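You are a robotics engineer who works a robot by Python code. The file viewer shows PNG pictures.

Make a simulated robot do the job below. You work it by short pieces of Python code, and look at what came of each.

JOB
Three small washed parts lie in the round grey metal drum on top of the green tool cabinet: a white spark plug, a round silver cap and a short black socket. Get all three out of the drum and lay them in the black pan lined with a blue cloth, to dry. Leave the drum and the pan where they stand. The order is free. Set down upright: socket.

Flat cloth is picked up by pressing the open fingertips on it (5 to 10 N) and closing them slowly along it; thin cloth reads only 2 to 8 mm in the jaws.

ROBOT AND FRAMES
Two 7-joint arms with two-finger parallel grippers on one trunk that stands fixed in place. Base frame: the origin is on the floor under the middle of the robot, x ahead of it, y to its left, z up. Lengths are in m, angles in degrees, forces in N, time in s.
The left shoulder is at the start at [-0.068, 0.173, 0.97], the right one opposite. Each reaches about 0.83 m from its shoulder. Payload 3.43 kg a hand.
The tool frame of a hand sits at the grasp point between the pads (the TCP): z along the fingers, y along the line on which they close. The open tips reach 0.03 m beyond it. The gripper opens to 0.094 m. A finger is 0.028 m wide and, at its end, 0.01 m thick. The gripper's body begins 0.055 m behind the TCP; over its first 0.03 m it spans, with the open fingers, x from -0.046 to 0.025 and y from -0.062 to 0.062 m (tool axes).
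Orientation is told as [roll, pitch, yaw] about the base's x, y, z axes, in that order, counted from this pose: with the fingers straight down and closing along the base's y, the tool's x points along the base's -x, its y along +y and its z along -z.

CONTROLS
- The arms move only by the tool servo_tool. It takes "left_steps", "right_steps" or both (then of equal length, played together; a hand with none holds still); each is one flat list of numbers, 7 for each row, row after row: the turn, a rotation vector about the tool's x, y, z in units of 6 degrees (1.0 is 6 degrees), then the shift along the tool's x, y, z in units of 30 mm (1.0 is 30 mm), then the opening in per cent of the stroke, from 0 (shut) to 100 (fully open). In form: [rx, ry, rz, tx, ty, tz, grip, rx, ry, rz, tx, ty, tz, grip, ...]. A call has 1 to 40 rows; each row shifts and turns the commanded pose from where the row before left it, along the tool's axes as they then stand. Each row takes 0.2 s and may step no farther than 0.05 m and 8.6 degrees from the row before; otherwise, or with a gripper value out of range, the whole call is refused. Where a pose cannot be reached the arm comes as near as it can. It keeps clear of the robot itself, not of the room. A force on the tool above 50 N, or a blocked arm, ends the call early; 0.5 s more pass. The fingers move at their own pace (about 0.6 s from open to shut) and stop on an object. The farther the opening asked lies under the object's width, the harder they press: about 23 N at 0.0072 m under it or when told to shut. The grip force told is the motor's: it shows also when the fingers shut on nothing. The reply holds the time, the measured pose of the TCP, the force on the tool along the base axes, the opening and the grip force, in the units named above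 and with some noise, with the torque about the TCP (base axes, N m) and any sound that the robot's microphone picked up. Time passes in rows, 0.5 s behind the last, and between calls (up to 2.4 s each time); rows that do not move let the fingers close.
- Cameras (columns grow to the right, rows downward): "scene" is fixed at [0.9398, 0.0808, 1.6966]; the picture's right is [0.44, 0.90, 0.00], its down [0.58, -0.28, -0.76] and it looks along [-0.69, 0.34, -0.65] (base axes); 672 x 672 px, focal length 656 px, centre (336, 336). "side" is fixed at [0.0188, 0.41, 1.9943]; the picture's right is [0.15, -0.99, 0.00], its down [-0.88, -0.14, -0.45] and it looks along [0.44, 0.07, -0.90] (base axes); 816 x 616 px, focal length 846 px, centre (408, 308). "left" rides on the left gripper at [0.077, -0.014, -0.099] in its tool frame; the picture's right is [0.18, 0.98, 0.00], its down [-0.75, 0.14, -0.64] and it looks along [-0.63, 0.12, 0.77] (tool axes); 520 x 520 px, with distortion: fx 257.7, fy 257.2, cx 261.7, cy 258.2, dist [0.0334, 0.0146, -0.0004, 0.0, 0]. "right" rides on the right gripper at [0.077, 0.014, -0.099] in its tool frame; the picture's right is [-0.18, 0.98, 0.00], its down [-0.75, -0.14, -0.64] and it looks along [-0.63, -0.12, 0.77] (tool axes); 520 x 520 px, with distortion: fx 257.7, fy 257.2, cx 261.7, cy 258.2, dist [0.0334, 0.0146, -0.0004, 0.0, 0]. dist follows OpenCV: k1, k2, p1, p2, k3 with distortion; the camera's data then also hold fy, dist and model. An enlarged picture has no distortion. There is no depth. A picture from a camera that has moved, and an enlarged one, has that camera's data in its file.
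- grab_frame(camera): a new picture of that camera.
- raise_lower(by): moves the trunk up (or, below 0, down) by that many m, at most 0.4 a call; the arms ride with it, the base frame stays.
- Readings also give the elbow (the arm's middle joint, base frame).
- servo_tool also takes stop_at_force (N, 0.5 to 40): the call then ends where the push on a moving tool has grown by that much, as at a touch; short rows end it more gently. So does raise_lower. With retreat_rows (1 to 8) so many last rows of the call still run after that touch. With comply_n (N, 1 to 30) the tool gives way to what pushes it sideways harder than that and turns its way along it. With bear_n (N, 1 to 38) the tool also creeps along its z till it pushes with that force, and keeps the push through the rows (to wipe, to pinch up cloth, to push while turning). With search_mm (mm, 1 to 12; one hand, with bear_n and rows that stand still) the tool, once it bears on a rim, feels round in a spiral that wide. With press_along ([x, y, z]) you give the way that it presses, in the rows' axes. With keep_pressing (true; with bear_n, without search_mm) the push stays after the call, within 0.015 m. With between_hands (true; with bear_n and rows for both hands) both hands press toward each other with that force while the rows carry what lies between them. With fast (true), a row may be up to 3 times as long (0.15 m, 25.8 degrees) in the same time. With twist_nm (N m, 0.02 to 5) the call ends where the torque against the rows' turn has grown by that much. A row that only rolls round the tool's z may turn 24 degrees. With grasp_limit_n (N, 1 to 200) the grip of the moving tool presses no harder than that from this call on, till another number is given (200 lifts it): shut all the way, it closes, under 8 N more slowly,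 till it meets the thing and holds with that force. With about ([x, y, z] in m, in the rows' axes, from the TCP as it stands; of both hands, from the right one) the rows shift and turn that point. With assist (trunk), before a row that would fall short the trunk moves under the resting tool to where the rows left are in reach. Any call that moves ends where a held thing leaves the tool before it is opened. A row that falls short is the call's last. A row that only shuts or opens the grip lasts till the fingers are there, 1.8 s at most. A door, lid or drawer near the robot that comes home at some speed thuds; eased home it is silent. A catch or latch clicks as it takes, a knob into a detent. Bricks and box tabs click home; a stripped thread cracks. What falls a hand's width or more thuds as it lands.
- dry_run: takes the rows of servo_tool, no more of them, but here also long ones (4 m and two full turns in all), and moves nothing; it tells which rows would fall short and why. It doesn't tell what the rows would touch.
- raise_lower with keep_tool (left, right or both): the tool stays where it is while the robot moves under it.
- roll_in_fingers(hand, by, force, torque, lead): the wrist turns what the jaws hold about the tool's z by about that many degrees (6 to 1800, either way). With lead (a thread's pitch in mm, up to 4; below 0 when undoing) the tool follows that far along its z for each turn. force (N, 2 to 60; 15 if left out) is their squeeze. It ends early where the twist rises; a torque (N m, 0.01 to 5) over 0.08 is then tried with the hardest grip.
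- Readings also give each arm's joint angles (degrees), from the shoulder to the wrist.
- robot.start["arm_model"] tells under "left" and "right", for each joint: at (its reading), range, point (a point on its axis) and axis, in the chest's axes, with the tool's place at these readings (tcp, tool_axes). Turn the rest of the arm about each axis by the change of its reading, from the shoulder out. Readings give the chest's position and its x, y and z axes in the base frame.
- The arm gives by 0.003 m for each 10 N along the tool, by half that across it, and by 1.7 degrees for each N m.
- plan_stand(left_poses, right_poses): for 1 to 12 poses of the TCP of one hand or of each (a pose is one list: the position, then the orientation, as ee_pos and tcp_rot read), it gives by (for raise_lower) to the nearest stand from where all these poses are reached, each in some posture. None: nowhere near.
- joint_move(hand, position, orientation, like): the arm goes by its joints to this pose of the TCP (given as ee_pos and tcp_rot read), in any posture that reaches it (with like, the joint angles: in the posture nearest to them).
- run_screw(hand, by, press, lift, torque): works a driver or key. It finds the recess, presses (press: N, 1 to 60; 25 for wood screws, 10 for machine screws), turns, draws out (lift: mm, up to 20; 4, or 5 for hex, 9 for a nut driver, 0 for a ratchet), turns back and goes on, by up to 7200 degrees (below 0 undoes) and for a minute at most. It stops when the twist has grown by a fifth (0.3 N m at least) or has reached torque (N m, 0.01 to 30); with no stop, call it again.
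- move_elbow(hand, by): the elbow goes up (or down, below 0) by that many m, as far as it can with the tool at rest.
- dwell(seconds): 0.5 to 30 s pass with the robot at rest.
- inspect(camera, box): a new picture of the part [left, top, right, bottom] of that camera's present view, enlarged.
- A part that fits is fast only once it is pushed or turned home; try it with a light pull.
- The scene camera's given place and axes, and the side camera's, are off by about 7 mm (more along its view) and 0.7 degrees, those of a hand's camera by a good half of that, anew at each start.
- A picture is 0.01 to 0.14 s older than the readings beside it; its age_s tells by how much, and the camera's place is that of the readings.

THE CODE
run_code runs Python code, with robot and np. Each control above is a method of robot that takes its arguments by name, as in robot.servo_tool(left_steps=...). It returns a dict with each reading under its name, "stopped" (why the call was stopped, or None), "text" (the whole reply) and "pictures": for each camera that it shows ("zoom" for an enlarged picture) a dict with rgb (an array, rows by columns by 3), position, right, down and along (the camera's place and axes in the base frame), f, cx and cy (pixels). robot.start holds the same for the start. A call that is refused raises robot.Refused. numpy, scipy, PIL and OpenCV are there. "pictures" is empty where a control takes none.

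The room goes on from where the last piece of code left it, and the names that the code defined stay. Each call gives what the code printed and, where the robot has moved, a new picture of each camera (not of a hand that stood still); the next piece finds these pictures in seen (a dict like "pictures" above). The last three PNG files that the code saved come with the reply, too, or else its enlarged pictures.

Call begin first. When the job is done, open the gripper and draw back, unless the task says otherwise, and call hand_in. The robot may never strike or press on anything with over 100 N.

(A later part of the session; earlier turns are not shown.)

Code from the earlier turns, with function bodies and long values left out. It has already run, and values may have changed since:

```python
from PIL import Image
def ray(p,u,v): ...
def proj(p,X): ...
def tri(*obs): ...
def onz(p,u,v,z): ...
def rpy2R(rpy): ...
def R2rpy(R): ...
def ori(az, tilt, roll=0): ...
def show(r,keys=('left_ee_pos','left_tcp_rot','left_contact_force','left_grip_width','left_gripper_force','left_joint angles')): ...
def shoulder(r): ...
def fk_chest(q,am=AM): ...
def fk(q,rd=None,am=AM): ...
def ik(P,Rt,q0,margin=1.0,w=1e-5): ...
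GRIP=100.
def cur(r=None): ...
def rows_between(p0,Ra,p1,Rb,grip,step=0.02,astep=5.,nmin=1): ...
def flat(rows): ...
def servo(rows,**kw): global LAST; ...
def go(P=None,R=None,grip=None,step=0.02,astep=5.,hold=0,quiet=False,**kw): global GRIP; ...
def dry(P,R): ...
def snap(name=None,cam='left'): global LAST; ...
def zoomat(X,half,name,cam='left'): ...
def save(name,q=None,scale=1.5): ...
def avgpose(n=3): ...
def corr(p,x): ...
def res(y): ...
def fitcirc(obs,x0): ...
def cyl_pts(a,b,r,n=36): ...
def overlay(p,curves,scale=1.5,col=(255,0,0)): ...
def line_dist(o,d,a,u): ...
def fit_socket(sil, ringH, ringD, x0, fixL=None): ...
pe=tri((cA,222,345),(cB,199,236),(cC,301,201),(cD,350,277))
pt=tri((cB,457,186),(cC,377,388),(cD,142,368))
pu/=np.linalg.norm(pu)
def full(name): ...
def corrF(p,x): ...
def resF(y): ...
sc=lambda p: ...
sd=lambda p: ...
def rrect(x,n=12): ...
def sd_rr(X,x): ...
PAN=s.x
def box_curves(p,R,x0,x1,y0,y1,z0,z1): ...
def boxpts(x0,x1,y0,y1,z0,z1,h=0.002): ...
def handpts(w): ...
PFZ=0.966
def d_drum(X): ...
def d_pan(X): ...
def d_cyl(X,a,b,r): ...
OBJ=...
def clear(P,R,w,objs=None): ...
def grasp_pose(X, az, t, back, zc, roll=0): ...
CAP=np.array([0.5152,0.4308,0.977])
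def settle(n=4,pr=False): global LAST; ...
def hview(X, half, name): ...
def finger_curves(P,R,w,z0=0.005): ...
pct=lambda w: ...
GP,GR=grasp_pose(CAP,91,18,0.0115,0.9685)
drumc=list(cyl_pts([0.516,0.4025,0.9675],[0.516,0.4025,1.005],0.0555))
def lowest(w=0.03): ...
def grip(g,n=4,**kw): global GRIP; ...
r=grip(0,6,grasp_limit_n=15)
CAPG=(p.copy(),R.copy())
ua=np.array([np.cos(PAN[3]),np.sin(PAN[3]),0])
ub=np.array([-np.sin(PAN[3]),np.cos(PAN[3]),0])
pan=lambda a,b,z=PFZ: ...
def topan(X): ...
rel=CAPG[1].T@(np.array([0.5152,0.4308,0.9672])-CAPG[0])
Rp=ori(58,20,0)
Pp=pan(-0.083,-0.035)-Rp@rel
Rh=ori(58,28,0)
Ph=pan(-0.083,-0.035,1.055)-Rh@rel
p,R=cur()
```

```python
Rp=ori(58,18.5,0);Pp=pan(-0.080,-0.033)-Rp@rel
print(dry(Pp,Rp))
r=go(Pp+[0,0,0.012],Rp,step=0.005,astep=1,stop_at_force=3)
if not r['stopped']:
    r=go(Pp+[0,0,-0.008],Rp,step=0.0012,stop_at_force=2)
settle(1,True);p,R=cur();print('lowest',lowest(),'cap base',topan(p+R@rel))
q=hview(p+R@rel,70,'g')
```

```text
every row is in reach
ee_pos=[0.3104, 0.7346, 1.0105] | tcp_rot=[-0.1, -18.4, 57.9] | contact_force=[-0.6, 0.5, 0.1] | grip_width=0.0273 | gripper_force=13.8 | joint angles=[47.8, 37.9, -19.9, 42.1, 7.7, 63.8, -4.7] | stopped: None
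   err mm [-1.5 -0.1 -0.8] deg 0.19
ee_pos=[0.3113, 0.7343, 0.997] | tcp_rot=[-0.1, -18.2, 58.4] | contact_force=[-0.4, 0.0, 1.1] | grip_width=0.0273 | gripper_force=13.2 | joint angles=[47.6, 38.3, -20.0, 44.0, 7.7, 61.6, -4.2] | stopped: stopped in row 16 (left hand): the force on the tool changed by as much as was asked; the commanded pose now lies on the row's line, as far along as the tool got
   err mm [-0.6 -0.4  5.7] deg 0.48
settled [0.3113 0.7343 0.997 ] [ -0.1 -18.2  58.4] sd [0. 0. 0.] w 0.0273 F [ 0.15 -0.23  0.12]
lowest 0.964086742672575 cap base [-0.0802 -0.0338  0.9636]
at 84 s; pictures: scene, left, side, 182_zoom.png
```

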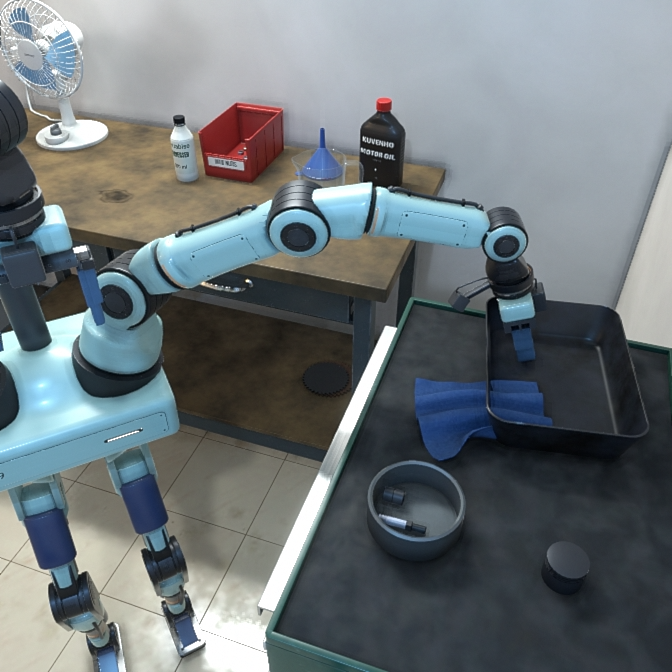

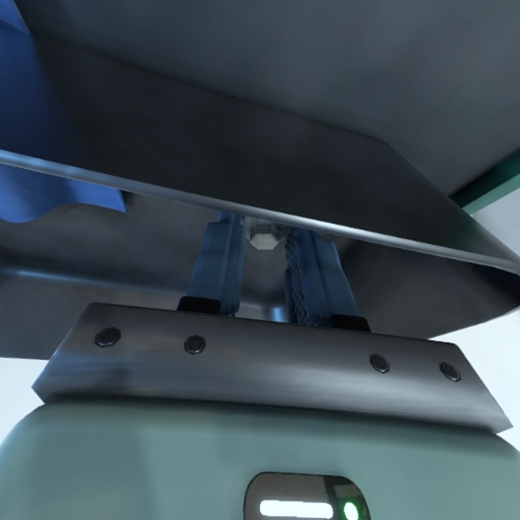

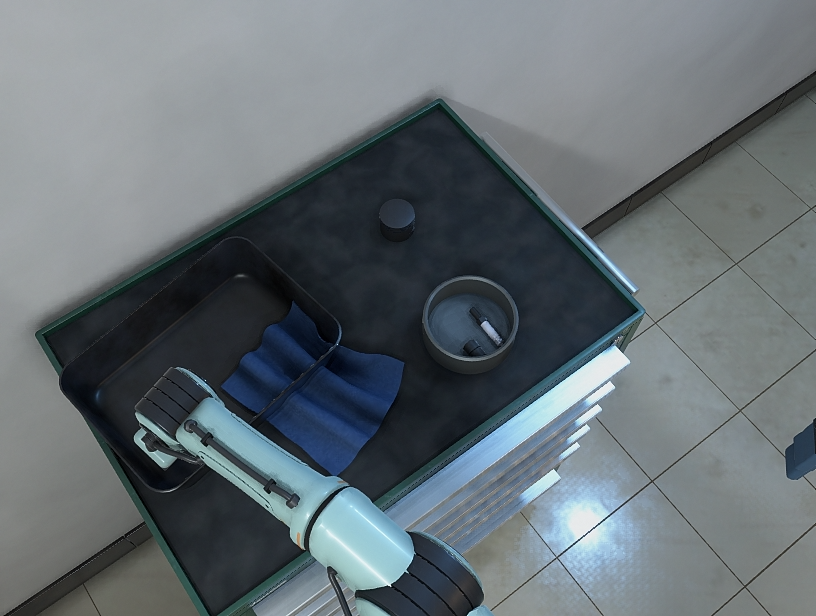

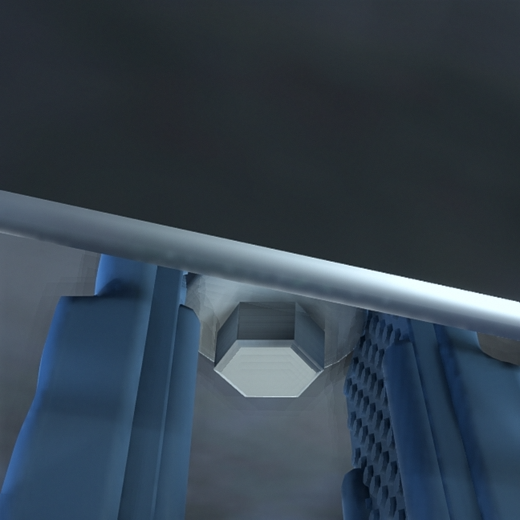

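```python
PFZ=0.9633
grip(pct(0.040),4)
p,R=cur()
go(p+[0,0,0.025],R,step=0.005,quiet=True)
go(Ph+[0.003,-0.002,0.005],Rh,step=0.012,hold=1)
go([0.42,0.52,1.10],ori(50,22,0),step=0.025)
z=robot.inspect(camera='side',box=[90,300,330,500])
```

```text
ee_pos=[0.3133, 0.7338, 0.9966] | tcp_rot=[-0.1, -18.2, 58.4] | contact_force=[0.1, -0.7, -0.5] | grip_width=0.0397 | gripper_force=0.0 | joint angles=[47.4, 38.3, -20.0, 44.0, 7.6, 61.6, -4.0] | stopped: None
ee_pos=[0.308, 0.7286, 1.0933] | tcp_rot=[0.1, -28.0, 58.0] | contact_force=[0.5, 0.0, -0.3] | grip_width=0.0399 | gripper_force=0.0 | joint angles=[42.7, 25.7, -21.4, 52.2, 4.5, 56.1, -3.7] | stopped: None
   err mm [-0.4  0.4  2. ] deg 0.1
ee_pos=[0.4202, 0.5206, 1.1017] | tcp_rot=[0.0, -22.2, 49.8] | contact_force=[0.6, -0.6, -1.2] | grip_width=0.0399 | gripper_force=0.1 | joint angles=[9.7, 15.9, -21.8, 75.1, -18.7, 56.0, 23.9] | stopped: None
   err mm [0.2 0.6 1.7] deg 0.28
at 91 s; pictures: scene, left, side, 188_zoom.png
```

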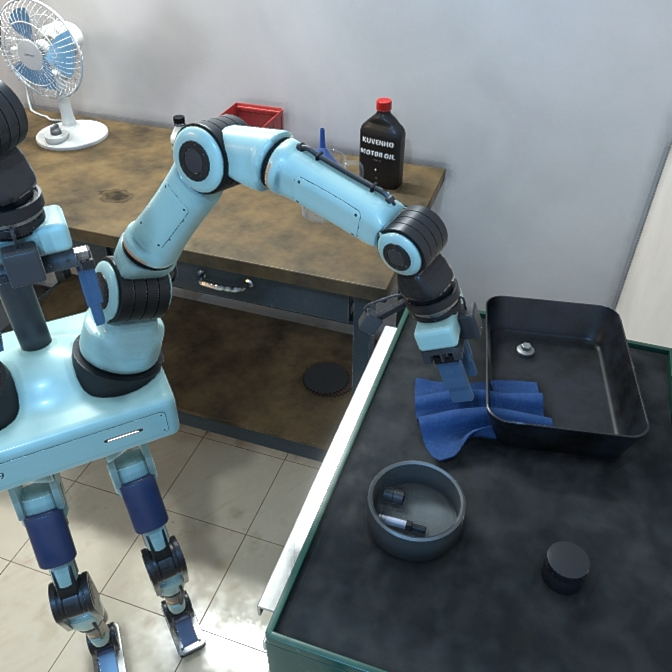

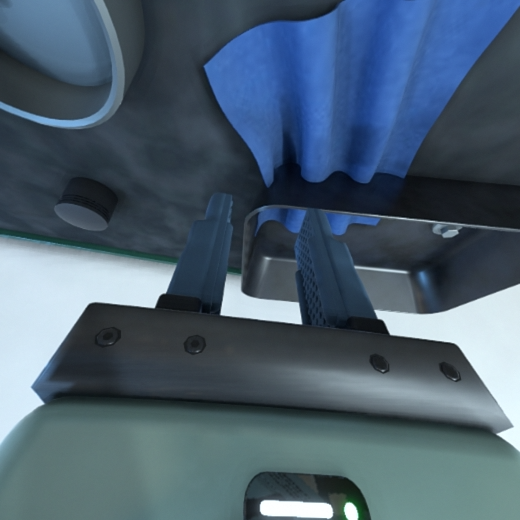

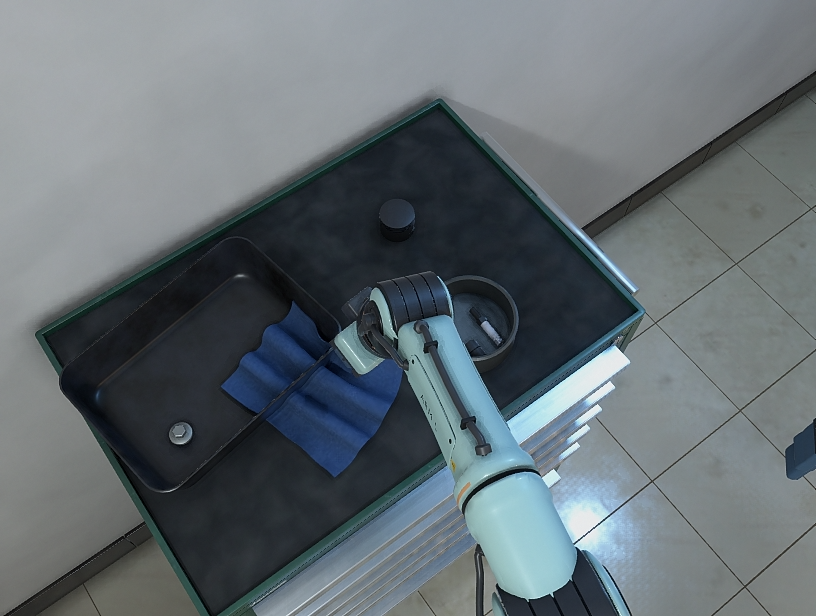

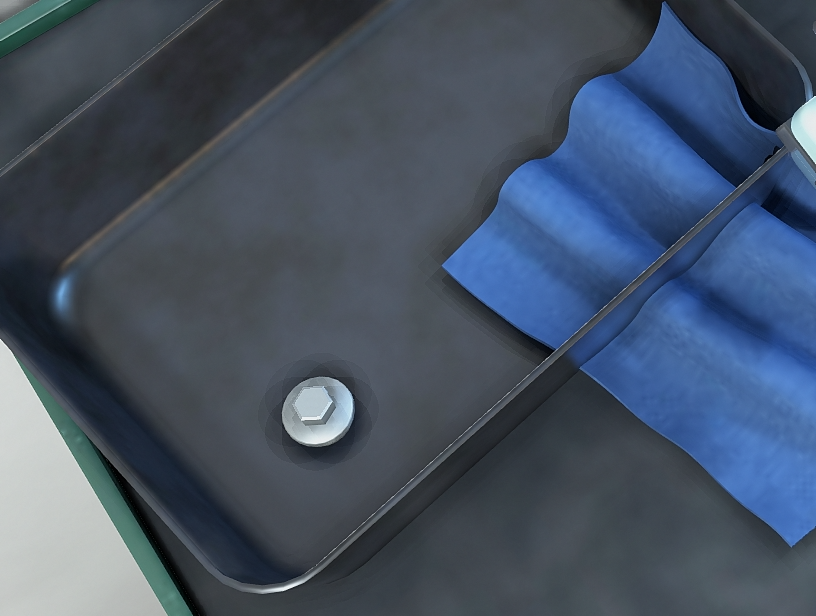

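```python
DFZ=0.9672
OBJ.pop('cap')
PH=np.array([0.5288,0.3872,0.9745]);paz=np.degrees(np.arctan2(pu[1],pu[0]));print(paz)
for t in (18,20,23):
  for back in (0.006,0.009):
    P,R=grasp_pose(PH,paz,t,back,0.968);print(t,back,clear(P,R,0.025))
GP,GR=grasp_pose(PH,paz,21,0.008,0.968)
rel=GR.T@(np.array([PH[0],PH[1],DFZ])-GP)
Rp=ori(55,21,0);Pp=pan(-0.035,-0.018,PFZ)-Rp@rel
print(Pp,clear(Pp,Rp,0.03,{}),ik(Pp,Rp,[40,35,-5,50,-10,60,0]))
go(GP+[0,0,0.075],GR,grip=pct(0.025),step=0.02,quiet=True)
go(GP+[0,0,0.045],GR,step=0.01,hold=2);settle(1,True)
q=hview(PH,70,'g')
plugc=[np.array([pe[0],pt[0]])]+list(cyl_pts(PH-pu*0.004,PH+pu*0.004,0.0075))
Image.fromarray(overlay(q,plugc+drumc+finger_curves(GP,GR,0.025,0.0299),1.6)).save('m.png')
```

```text
45.011491260431725
18 0.006 {'fing': {'drum': (2.8), 'pan': (155.6), 'zmin': (0.968)}, 'body': {'drum': (39.4), 'pan': (122.7), 'zmin': (1.0454)}, 'cam': {'drum': (63.3), 'pan': (233.1), 'zmin': (1.0493)}, 'socket': (7.5), 'plug': (4.4)}
18 0.009 {'fing': {'drum': (2.0), 'pan': (157.0), 'zmin': (0.968)}, 'body': {'drum': (39.4), 'pan': (123.9), 'zmin': (1.0454)}, 'cam': {'drum': (64.7), 'pan': (235.1), 'zmin': (1.0493)}, 'socket': (6.1), 'plug': (4.4)}
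20 0.006 {'fing': {'drum': (2.1), 'pan': (156.6), 'zmin': (0.968)}, 'body': {'drum': (38.1), 'pan': (124.4), 'zmin': (1.0441)}, 'cam': {'drum': (62.3), 'pan': (234.9), 'zmin': (1.0449)}, 'socket': (6.8), 'plug': (4.4)}
20 0.009 {'fing': {'drum': (1.3), 'pan': (158.1), 'zmin': (0.968)}, 'body': {'drum': (38.1), 'pan': (125.7), 'zmin': (1.0441)}, 'cam': {'drum': (63.9), 'pan': (237.0), 'zmin': (1.0449)}, 'socket': (5.7), 'plug': (4.4)}
23 0.006 {'fing': {'drum': (0.9), 'pan': (158.2), 'zmin': (0.968)}, 'body': {'drum': (35.9), 'pan': (127.1), 'zmin': (1.0419)}, 'cam': {'drum': (61.1), 'pan': (237.6), 'zmin': (1.0383)}, 'socket': (5.9), 'plug': (4.4)}
23 0.009 {'fing': {'drum': (0.5), 'pan': (159.6), 'zmin': (0.968)}, 'body': {'drum': (35.9), 'pan': (128.5), 'zmin': (1.0419)}, 'cam': {'drum': (63.0), 'pan': (239.7), 'zmin': (1.0383)}, 'socket': (5.3), 'plug': (4.4)}
[0.3583 0.7241 0.9971] {'fing': {'drum': (253.3), 'pan': (49.0), 'zmin': (0.9641)}, 'body': {'drum': (222.7), 'pan': (37.7), 'zmin': (1.0395)}, 'cam': {'drum': (220.7), 'pan': (20.2), 'zmin': (1.0389)}} (array([49.3824, 40.5345, -5.3866, 39.6504, -5.9115, 60.5506,  1.5183]), np.float64(1.1220834010837661e-06), np.float64(0.00033216195015193286))
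ee_pos=[0.5245, 0.3833, 1.0449] | tcp_rot=[0.0, -20.8, 44.6] | contact_force=[0.0, -0.5, 0.5] | grip_width=0.0247 | gripper_force=0.0 | joint angles=[-2.6, 29.9, -19.0, 70.8, -23.2, 55.4, 39.0] | stopped: None
   err mm [-0.3  0.1 -1.1] deg 0.46
settled [0.5244 0.383  1.0448] [  0.  -20.8  44.5] sd [0. 0. 0.] w 0.0247 F [0.13 0.25 0.16]
at 95 s; pictures: scene, left, side, m.png
```

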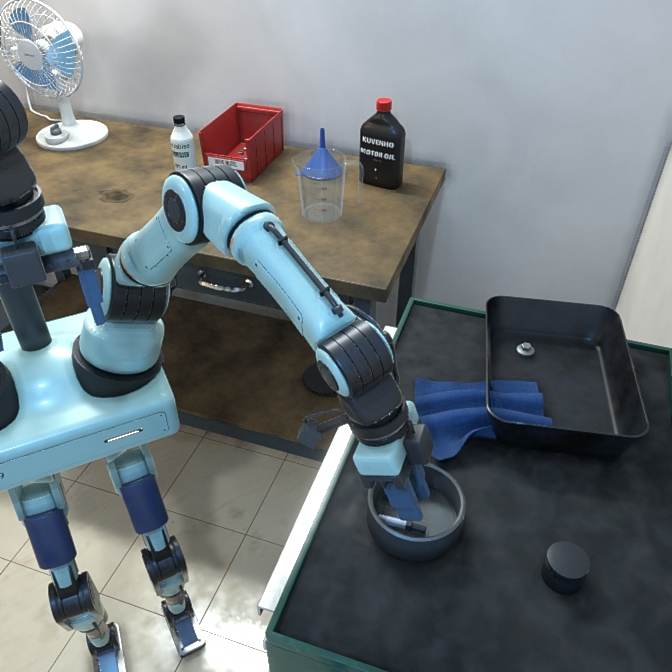

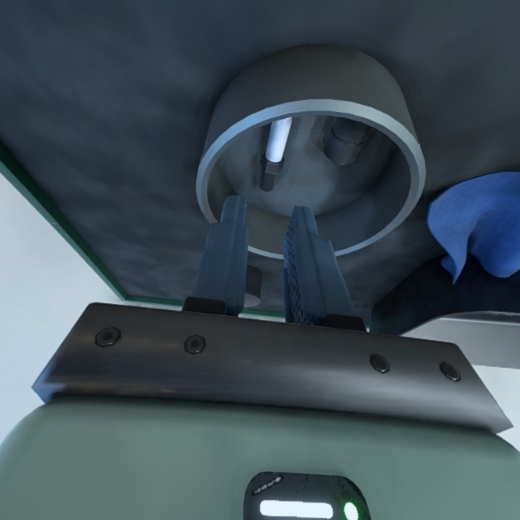

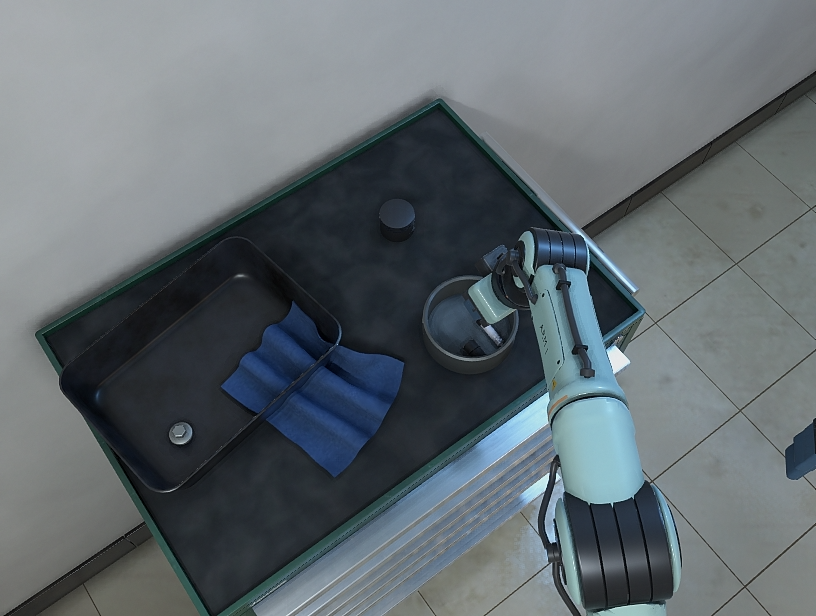

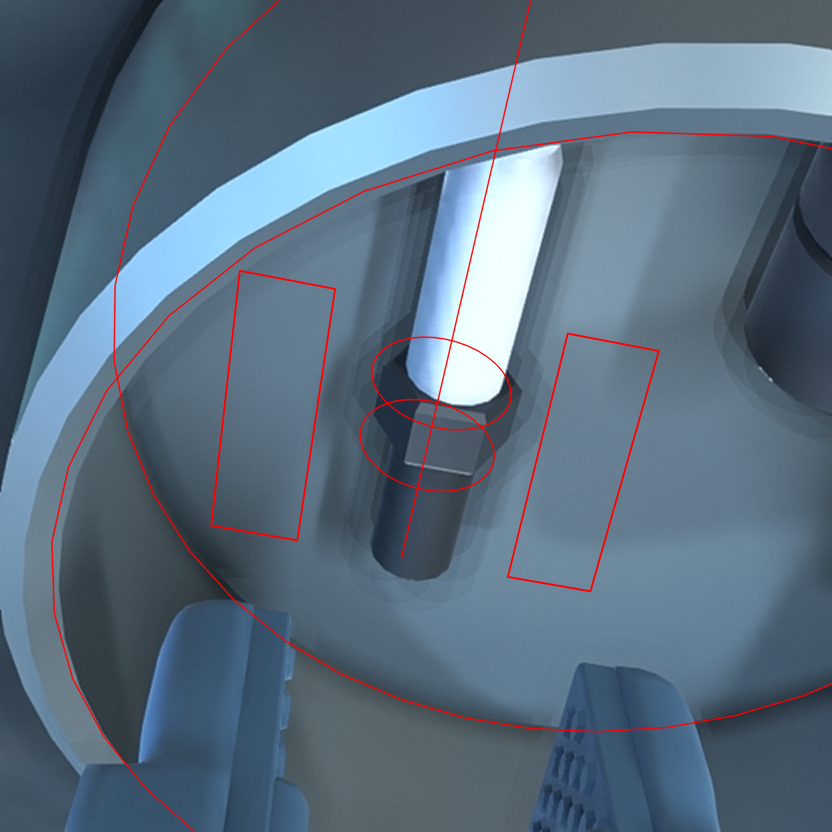

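```python
PH=PH+GR[:,1]*0.001
GP,GR=grasp_pose(PH,paz,20,0.007,0.968);print(clear(GP,GR,0.022))
grip(pct(0.022),3)
r=go(GP+[0,0,0.008],GR,step=0.004,stop_at_force=2.5)
settle(1,True)
q=hview(PH,70,'g');p,R=cur()
plugc=[np.array([pe[0],pt[0]])+GR[:,1]*0.001]+list(cyl_pts(PH-pu*0.004,PH+pu*0.004,0.0075))
Image.fromarray(overlay(q,plugc+drumc+finger_curves(GP,GR,0.022,0.0299),1.6)).save('m.png')
```

```text
{'fing': {'drum': (3.7), 'pan': (157.5), 'zmin': (0.968)}, 'body': {'drum': (38.1), 'pan': (124.0), 'zmin': (1.0441)}, 'cam': {'drum': (62.7), 'pan': (234.9), 'zmin': (1.0449)}, 'socket': (6.6), 'plug': (2.1)}
ee_pos=[0.5245, 0.383, 1.0449] | tcp_rot=[0.0, -20.8, 44.5] | contact_force=[0.3, -0.6, -0.8] | grip_width=0.0217 | gripper_force=0.1 | joint angles=[-2.6, 29.8, -19.0, 70.9, -23.2, 55.3, 39.0] | stopped: None
ee_pos=[0.5258, 0.3843, 1.0098] | tcp_rot=[-0.3, -19.8, 45.2] | contact_force=[0.2, 0.3, -0.3] | grip_width=0.0217 | gripper_force=0.1 | joint angles=[-0.9, 31.9, -19.0, 73.5, -22.4, 51.0, 39.8] | stopped: None
   err mm [ 0.6 -0.7  0.8] deg 0.36
settled [0.5258 0.3844 1.0093] [ -0.3 -19.8  45.2] sd [0. 0. 0.] w 0.0217 F [ 0.06  0.15 -0.11]
at 99 s; pictures: scene, left, side, m.png
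```

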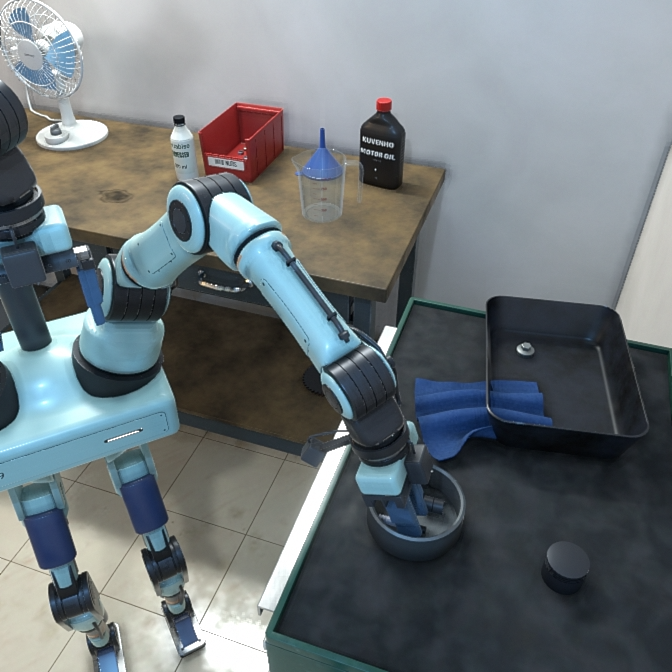

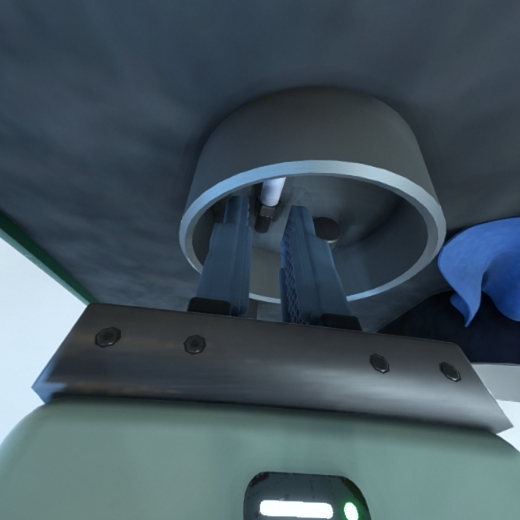

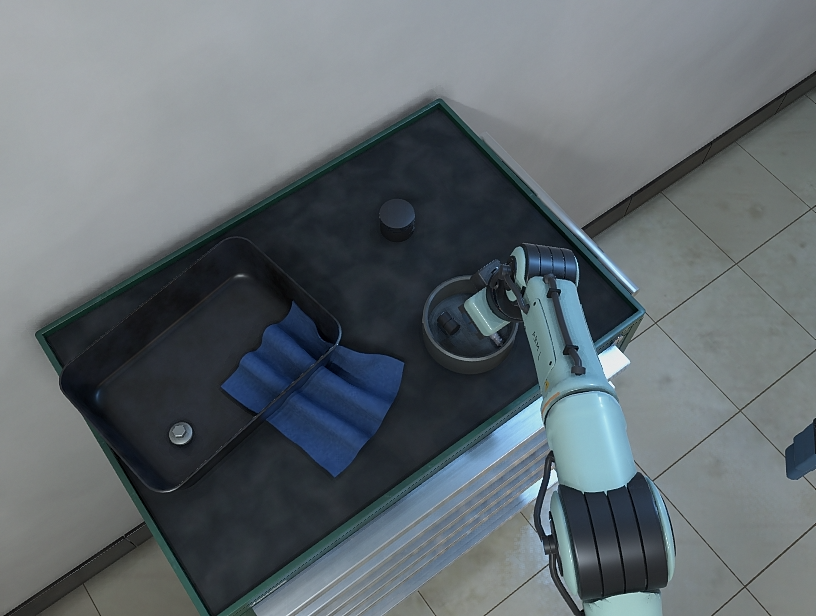

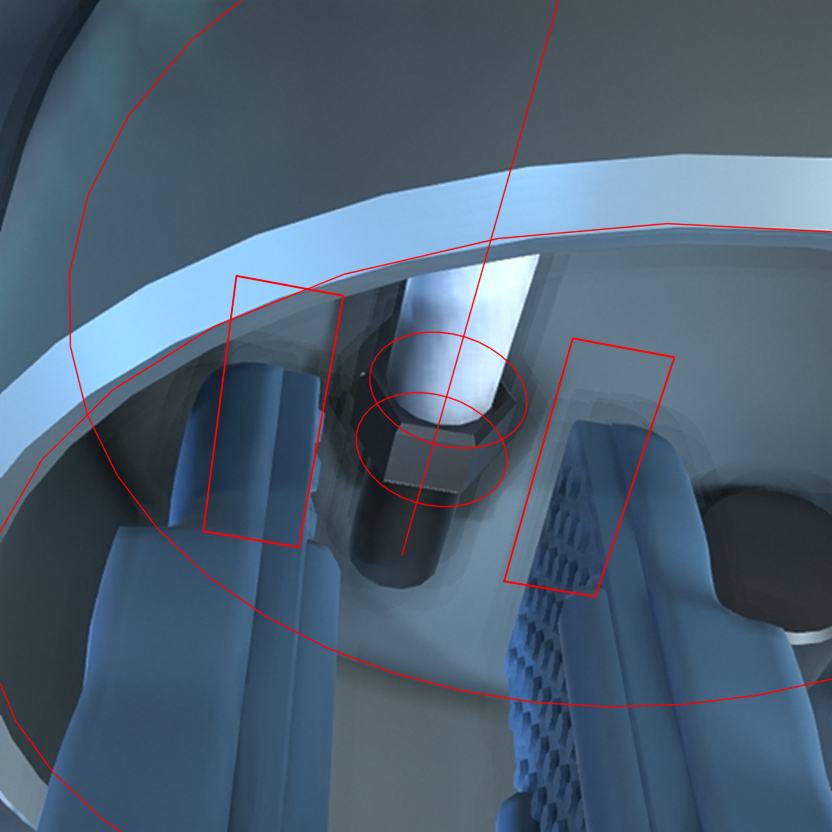

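```python
z1b=robot.inspect(camera='scene',box=[350,440,490,580])
z2b=robot.inspect(camera='side',box=[405,260,535,390])
r=robot.dwell(seconds=1.0);print(r['text'][:400])
z3b=robot.inspect(camera='side',box=[405,260,535,390])
```

```text
clock: 99.9
left_ee_pos: [0.5258, 0.3844, 1.0094]
left_tcp_rot: [-0.3, -19.8, 45.2]
left_contact_force: [-0.6, 0.2, 0.8]
left_mean force: [0.15, -0.17, -0.26]
left_moment: [0.0, 0.01, -0.03]
left_grip_width: 0.0217
left_gripper_force: 0.0
left_joint angles: [-0.9, 31.9, -19.0, 73.5, -22.4, 51.0, 39.7]
left_elbow: [0.1955, 0.273, 1.2852]
right_ee_pos: [0.2927, 0.0491, 1.2717]
right_tcp_rot: [-0.2,
at 100 s; pictures: scene, side, 202_zoom.png, 203_zoom.png, 205_zoom.png
```

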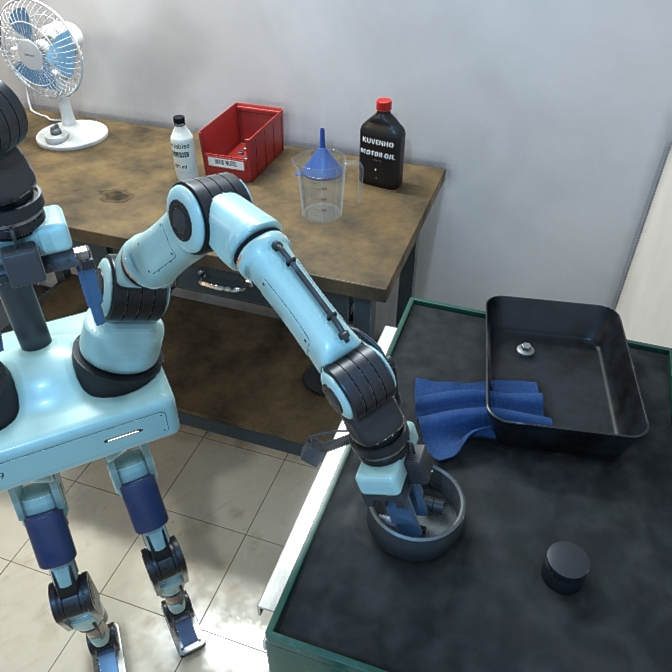

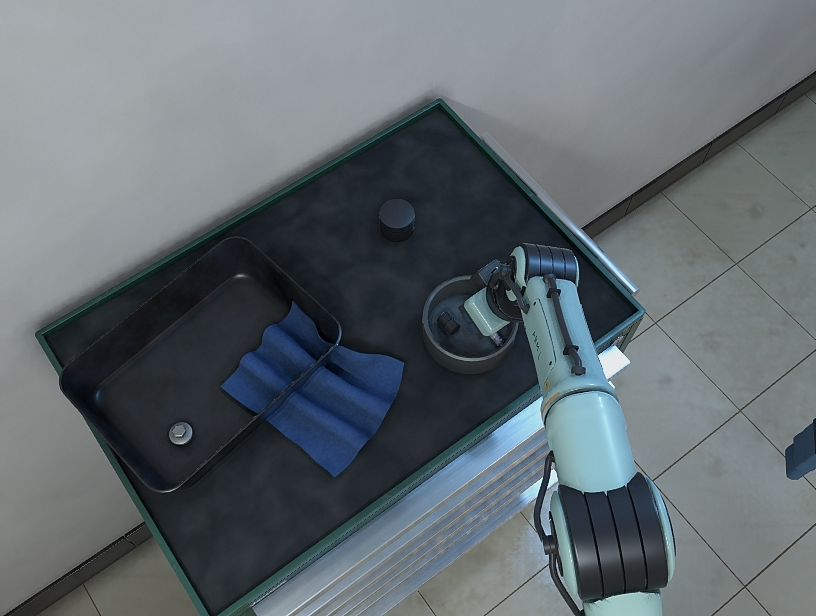

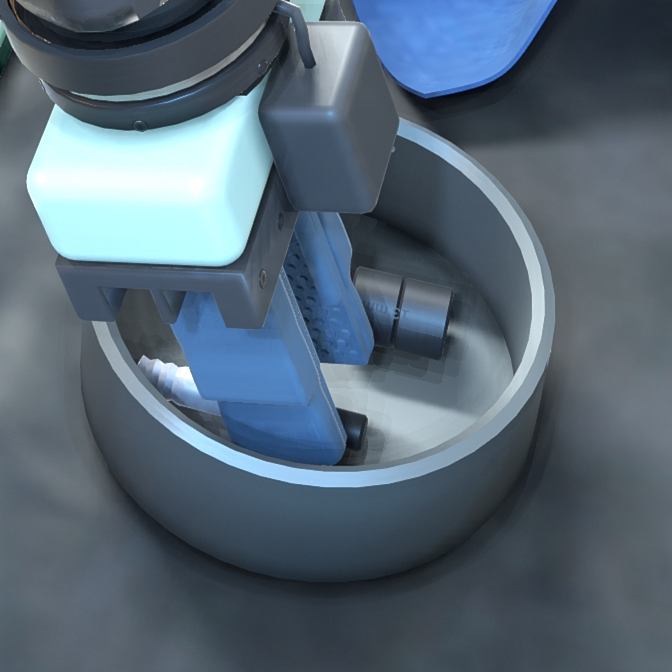

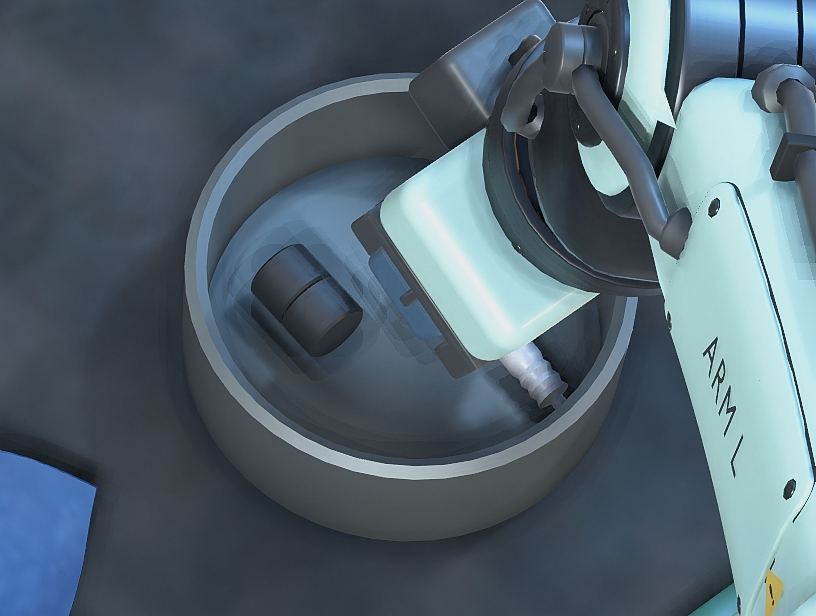

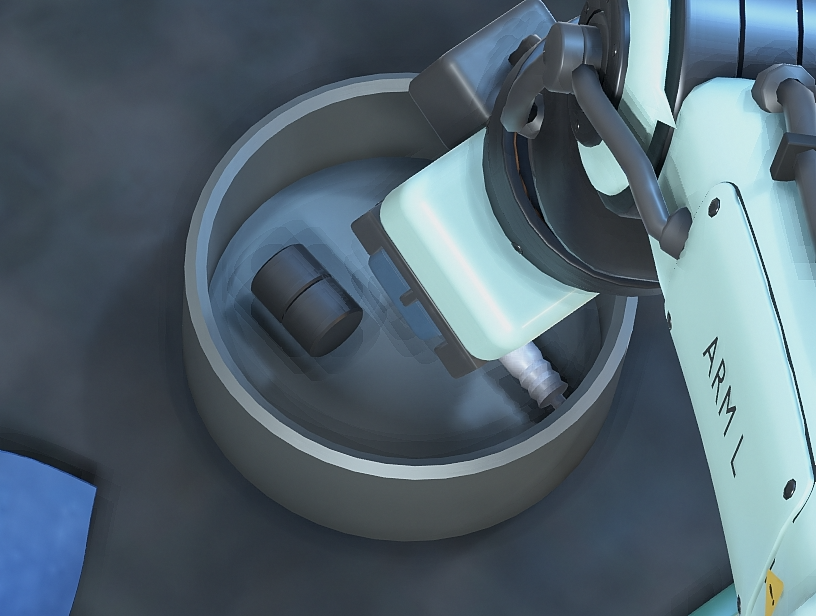

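```python
r=go(GP+[0,0,-0.004],GR,step=0.0012,stop_at_force=2)
settle(1,True);print('lowest',lowest(0.022))
grip(0,6,grasp_limit_n=18)
p,R=cur();PLG=(p.copy(),R.copy())
d45=np.array([np.cos(np.radians(45)),np.sin(np.radians(45)),0])
go(p+[0,0,0.004]+d45*0.002,R,step=0.002,quiet=True)
go(p+[0,0,0.014]+d45*0.010+R[:,1]*0.004,R,step=0.003,hold=2,stop_at_force=3)
q=hview(PH+[0,0,0.014]+d45*0.01,70,'g')
z=robot.inspect(camera='scene',box=[350,440,490,580])
```

```text
ee_pos=[0.5252, 0.3846, 0.9997] | tcp_rot=[0.0, -20.0, 45.2] | contact_force=[-0.8, 0.6, 0.1] | grip_width=0.0217 | gripper_force=0.1 | joint angles=[-0.8, 32.6, -19.4, 74.5, -22.8, 49.4, 40.3] | stopped: stopped in row 11 (left hand): the force on the tool changed by as much as was asked; the commanded pose now lies on the row's line, as far along as the tool got
   err mm [ 0.  -0.4  2.7] deg 0.19
settled [0.5253 0.3845 0.9997] [  0.1 -19.9  45.1] sd [0. 0. 0.] w 0.0217 F [-0.1   0.06  0.29]
lowest 0.9666916221085714
ee_pos=[0.5253, 0.3845, 0.9999] | tcp_rot=[0.2, -19.9, 45.1] | contact_force=[-0.7, -0.1, 1.1] | grip_width=0.0137 | gripper_force=17.9 | joint angles=[-0.9, 32.6, -19.4, 74.5, -22.9, 49.4, 40.3] | stopped: None
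ee_pos=[0.5286, 0.3946, 1.0169] | tcp_rot=[0.2, -19.9, 45.1] | contact_force=[0.5, 0.9, -0.6] | grip_width=0.0137 | gripper_force=18.1 | joint angles=[0.3, 32.8, -18.7, 70.1, -21.8, 53.0, 37.9] | stopped: None
   err mm [-0.9  0.2  3. ] deg 0.0
at 108 s; pictures: scene, left, side, 213_zoom.png, 214_zoom.png
```

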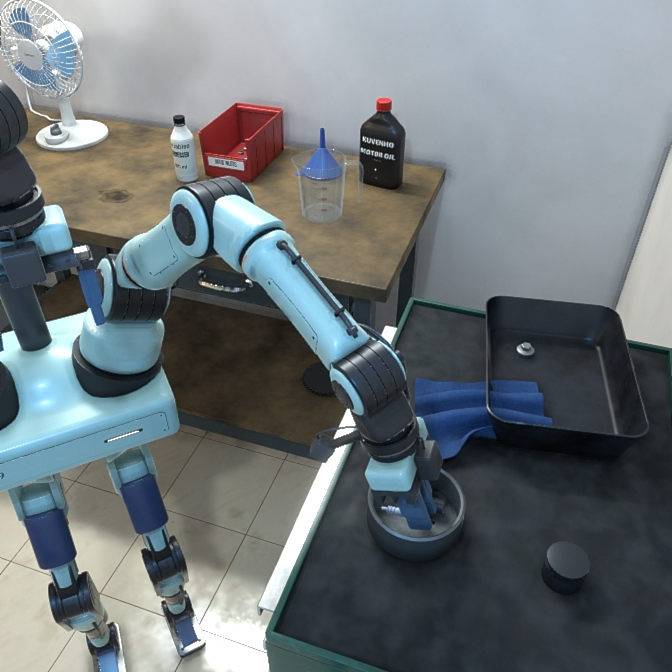

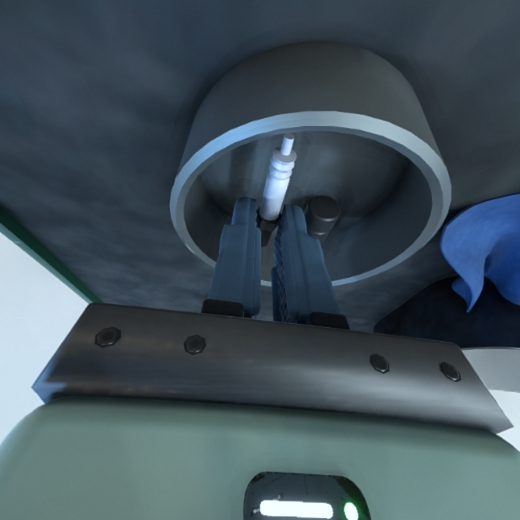

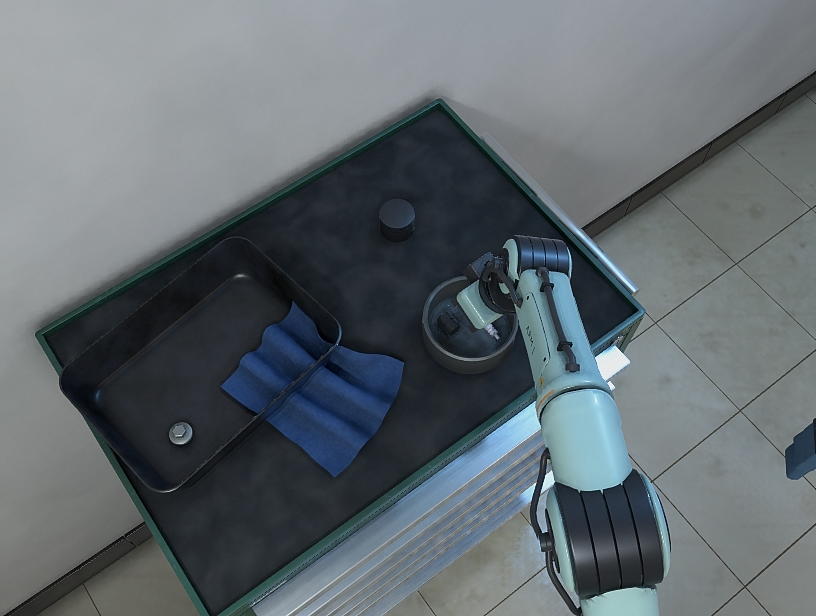

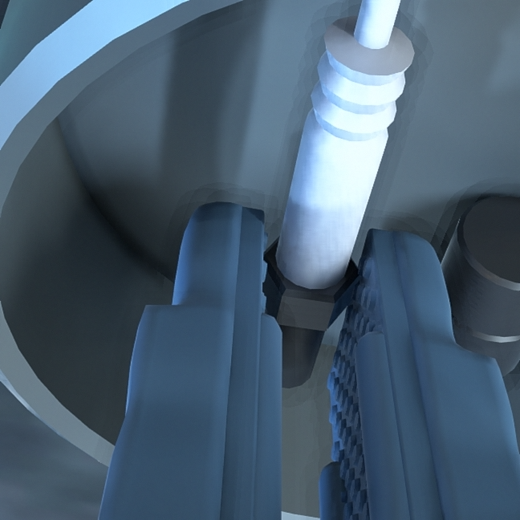

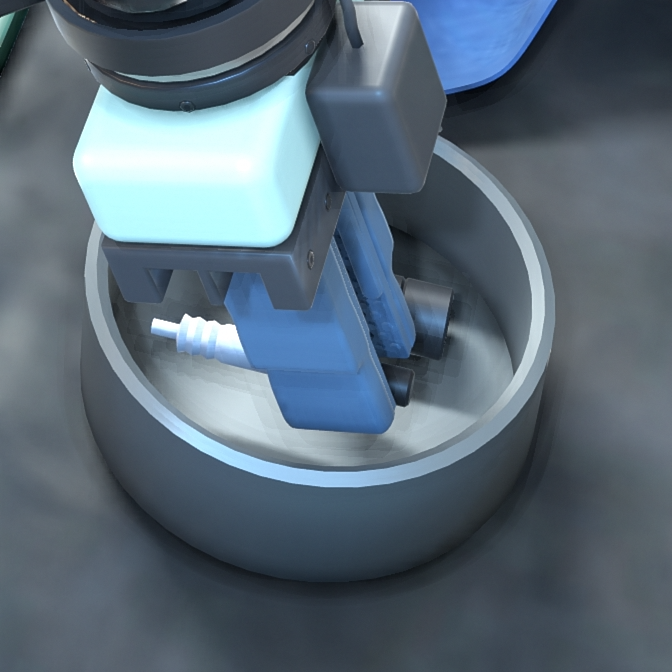

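```python
rel=PLG[1].T@(np.array([PH[0],PH[1],0.9667])-PLG[0]);print(rel)
Rp=ori(55,20,0);Pp=pan(-0.034,-0.019,PFZ)-Rp@rel
Rh=ori(55,29,0);Ph=pan(-0.034,-0.019,1.06)-Rh@rel
print(Pp,clear(Pp,Rp,0.03,{}),ik(Pp,Rp,[40,35,-5,50,-10,60,0]),ik(Ph,Rh,[40,35,-5,50,-10,60,0]))
p,R=cur()
go(p+[0,0,0.04],R,step=0.006,stop_at_force=3)
go(p+[-0.005,0,0.08],R,step=0.012,quiet=True)
go([0.43,0.53,1.10],ori(50,25,0),step=0.015,quiet=True)
print(dry(Ph,Rh))
go(Ph,Rh,step=0.015,hold=2)
print(dry(Pp,Rp))
```

```text
[0.0072 0.0003 0.0327]
[0.3595 0.7236 0.9965] {'fing': {'drum': (252.6), 'pan': (50.1), 'zmin': (0.9635)}, 'body': {'drum': (222.1), 'pan': (38.9), 'zmin': (1.0396)}, 'cam': {'drum': (219.8), 'pan': (20.7), 'zmin': (1.0405)}} (array([49.4969, 42.0257, -5.1564, 36.5915, -5.9349, 63.1238,  1.4752]), np.float64(1.7159988239287473e-06), np.float64(0.0005279170060920705)) (array([46.5162, 30.0627, -6.5598, 44.3849, -7.0225, 58.5042,  2.2944]), np.float64(2.2225622904994068e-07), np.float64(6.747720004082926e-05))
ee_pos=[0.5278, 0.3949, 1.0555] | tcp_rot=[0.1, -19.9, 45.1] | contact_force=[-0.4, 0.3, 0.2] | grip_width=0.0137 | gripper_force=17.9 | joint angles=[-0.9, 30.9, -18.5, 66.1, -21.5, 58.9, 36.5] | stopped: None
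   err mm [-0.8  0.3 -1.4] deg 0.1
every row is in reach
ee_pos=[0.3564, 0.7183, 1.0907] | tcp_rot=[0.0, -29.1, 55.0] | contact_force=[-0.3, 0.0, -0.2] | grip_width=0.0137 | gripper_force=18.2 | joint angles=[40.6, 30.4, -19.0, 45.5, 2.2, 57.5, -1.4] | stopped: None
   err mm [-0.2 -1.1 -1.4] deg 0.1
every row is in reach
at 118 s; pictures: scene, left, side
```

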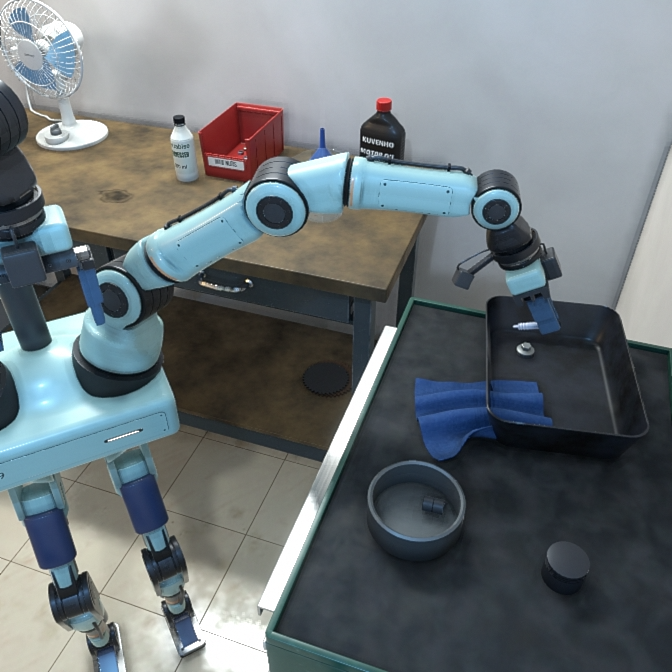

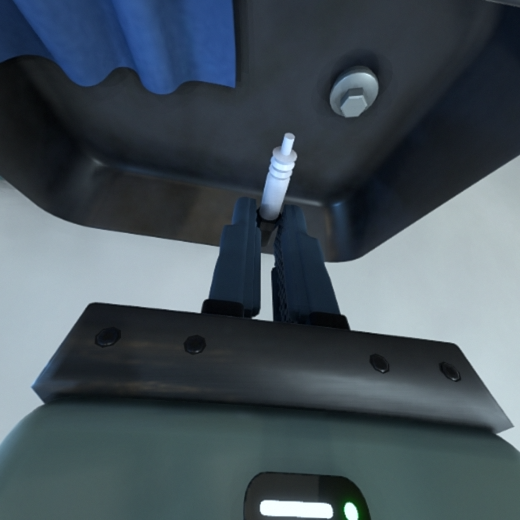

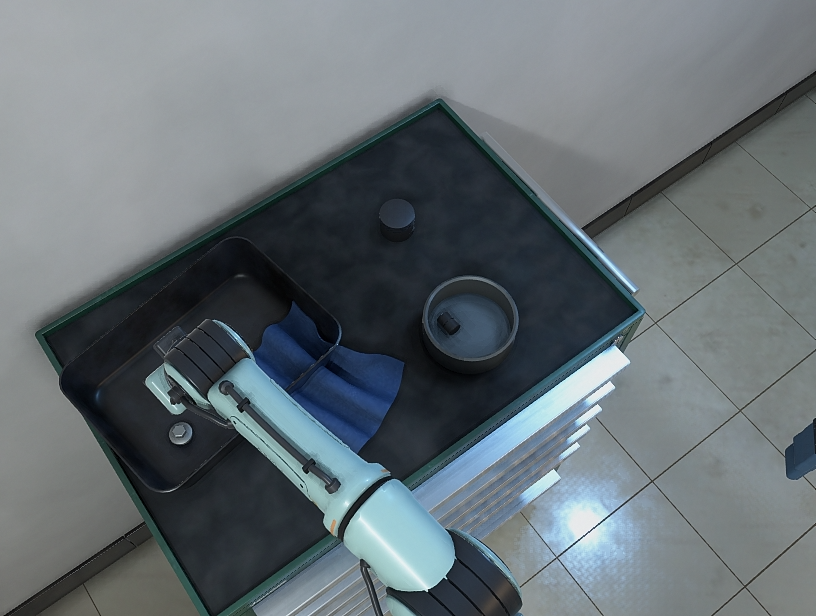

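```python
r=go(Pp+[0,0,0.009],Rp,step=0.005,astep=1,stop_at_force=3)
if not r['stopped']:
    r=go(Pp+[0,0,-0.006],Rp,step=0.0012,stop_at_force=2)
settle(1,True);p,R=cur();print('lowest',lowest(0.014),'base',topan(p+R@rel))
z=robot.inspect(camera='scene',box=[480,300,600,420])
```

```text
ee_pos=[0.3595, 0.7236, 1.004] | tcp_rot=[-0.4, -19.9, 55.1] | contact_force=[1.2, -0.4, -0.8] | grip_width=0.0137 | gripper_force=17.6 | joint angles=[45.8, 43.2, -17.2, 33.8, 5.1, 65.3, -2.2] | stopped: None
   err mm [-0.   0.  -1.5] deg 0.39
ee_pos=[0.3607, 0.7242, 0.9977] | tcp_rot=[0.2, -19.8, 55.0] | contact_force=[-0.6, -0.1, 1.1] | grip_width=0.0137 | gripper_force=17.7 | joint angles=[45.5, 43.4, -17.4, 34.8, 4.7, 64.2, -2.0] | stopped: stopped in row 10 (left hand): the force on the tool changed by as much as was asked; the commanded pose now lies on the row's line, as far along as the tool got
   err mm [1.2 0.6 7.2] deg 0.28
settled [0.3608 0.7242 0.9977] [  0.2 -19.8  55. ] sd [0. 0. 0.] w 0.0137 F [0.15 0.33 0.25]
lowest 0.9646755851375769 base [-0.0334 -0.0179  0.9645]
at 125 s; pictures: scene, left, side, 226_zoom.png
```

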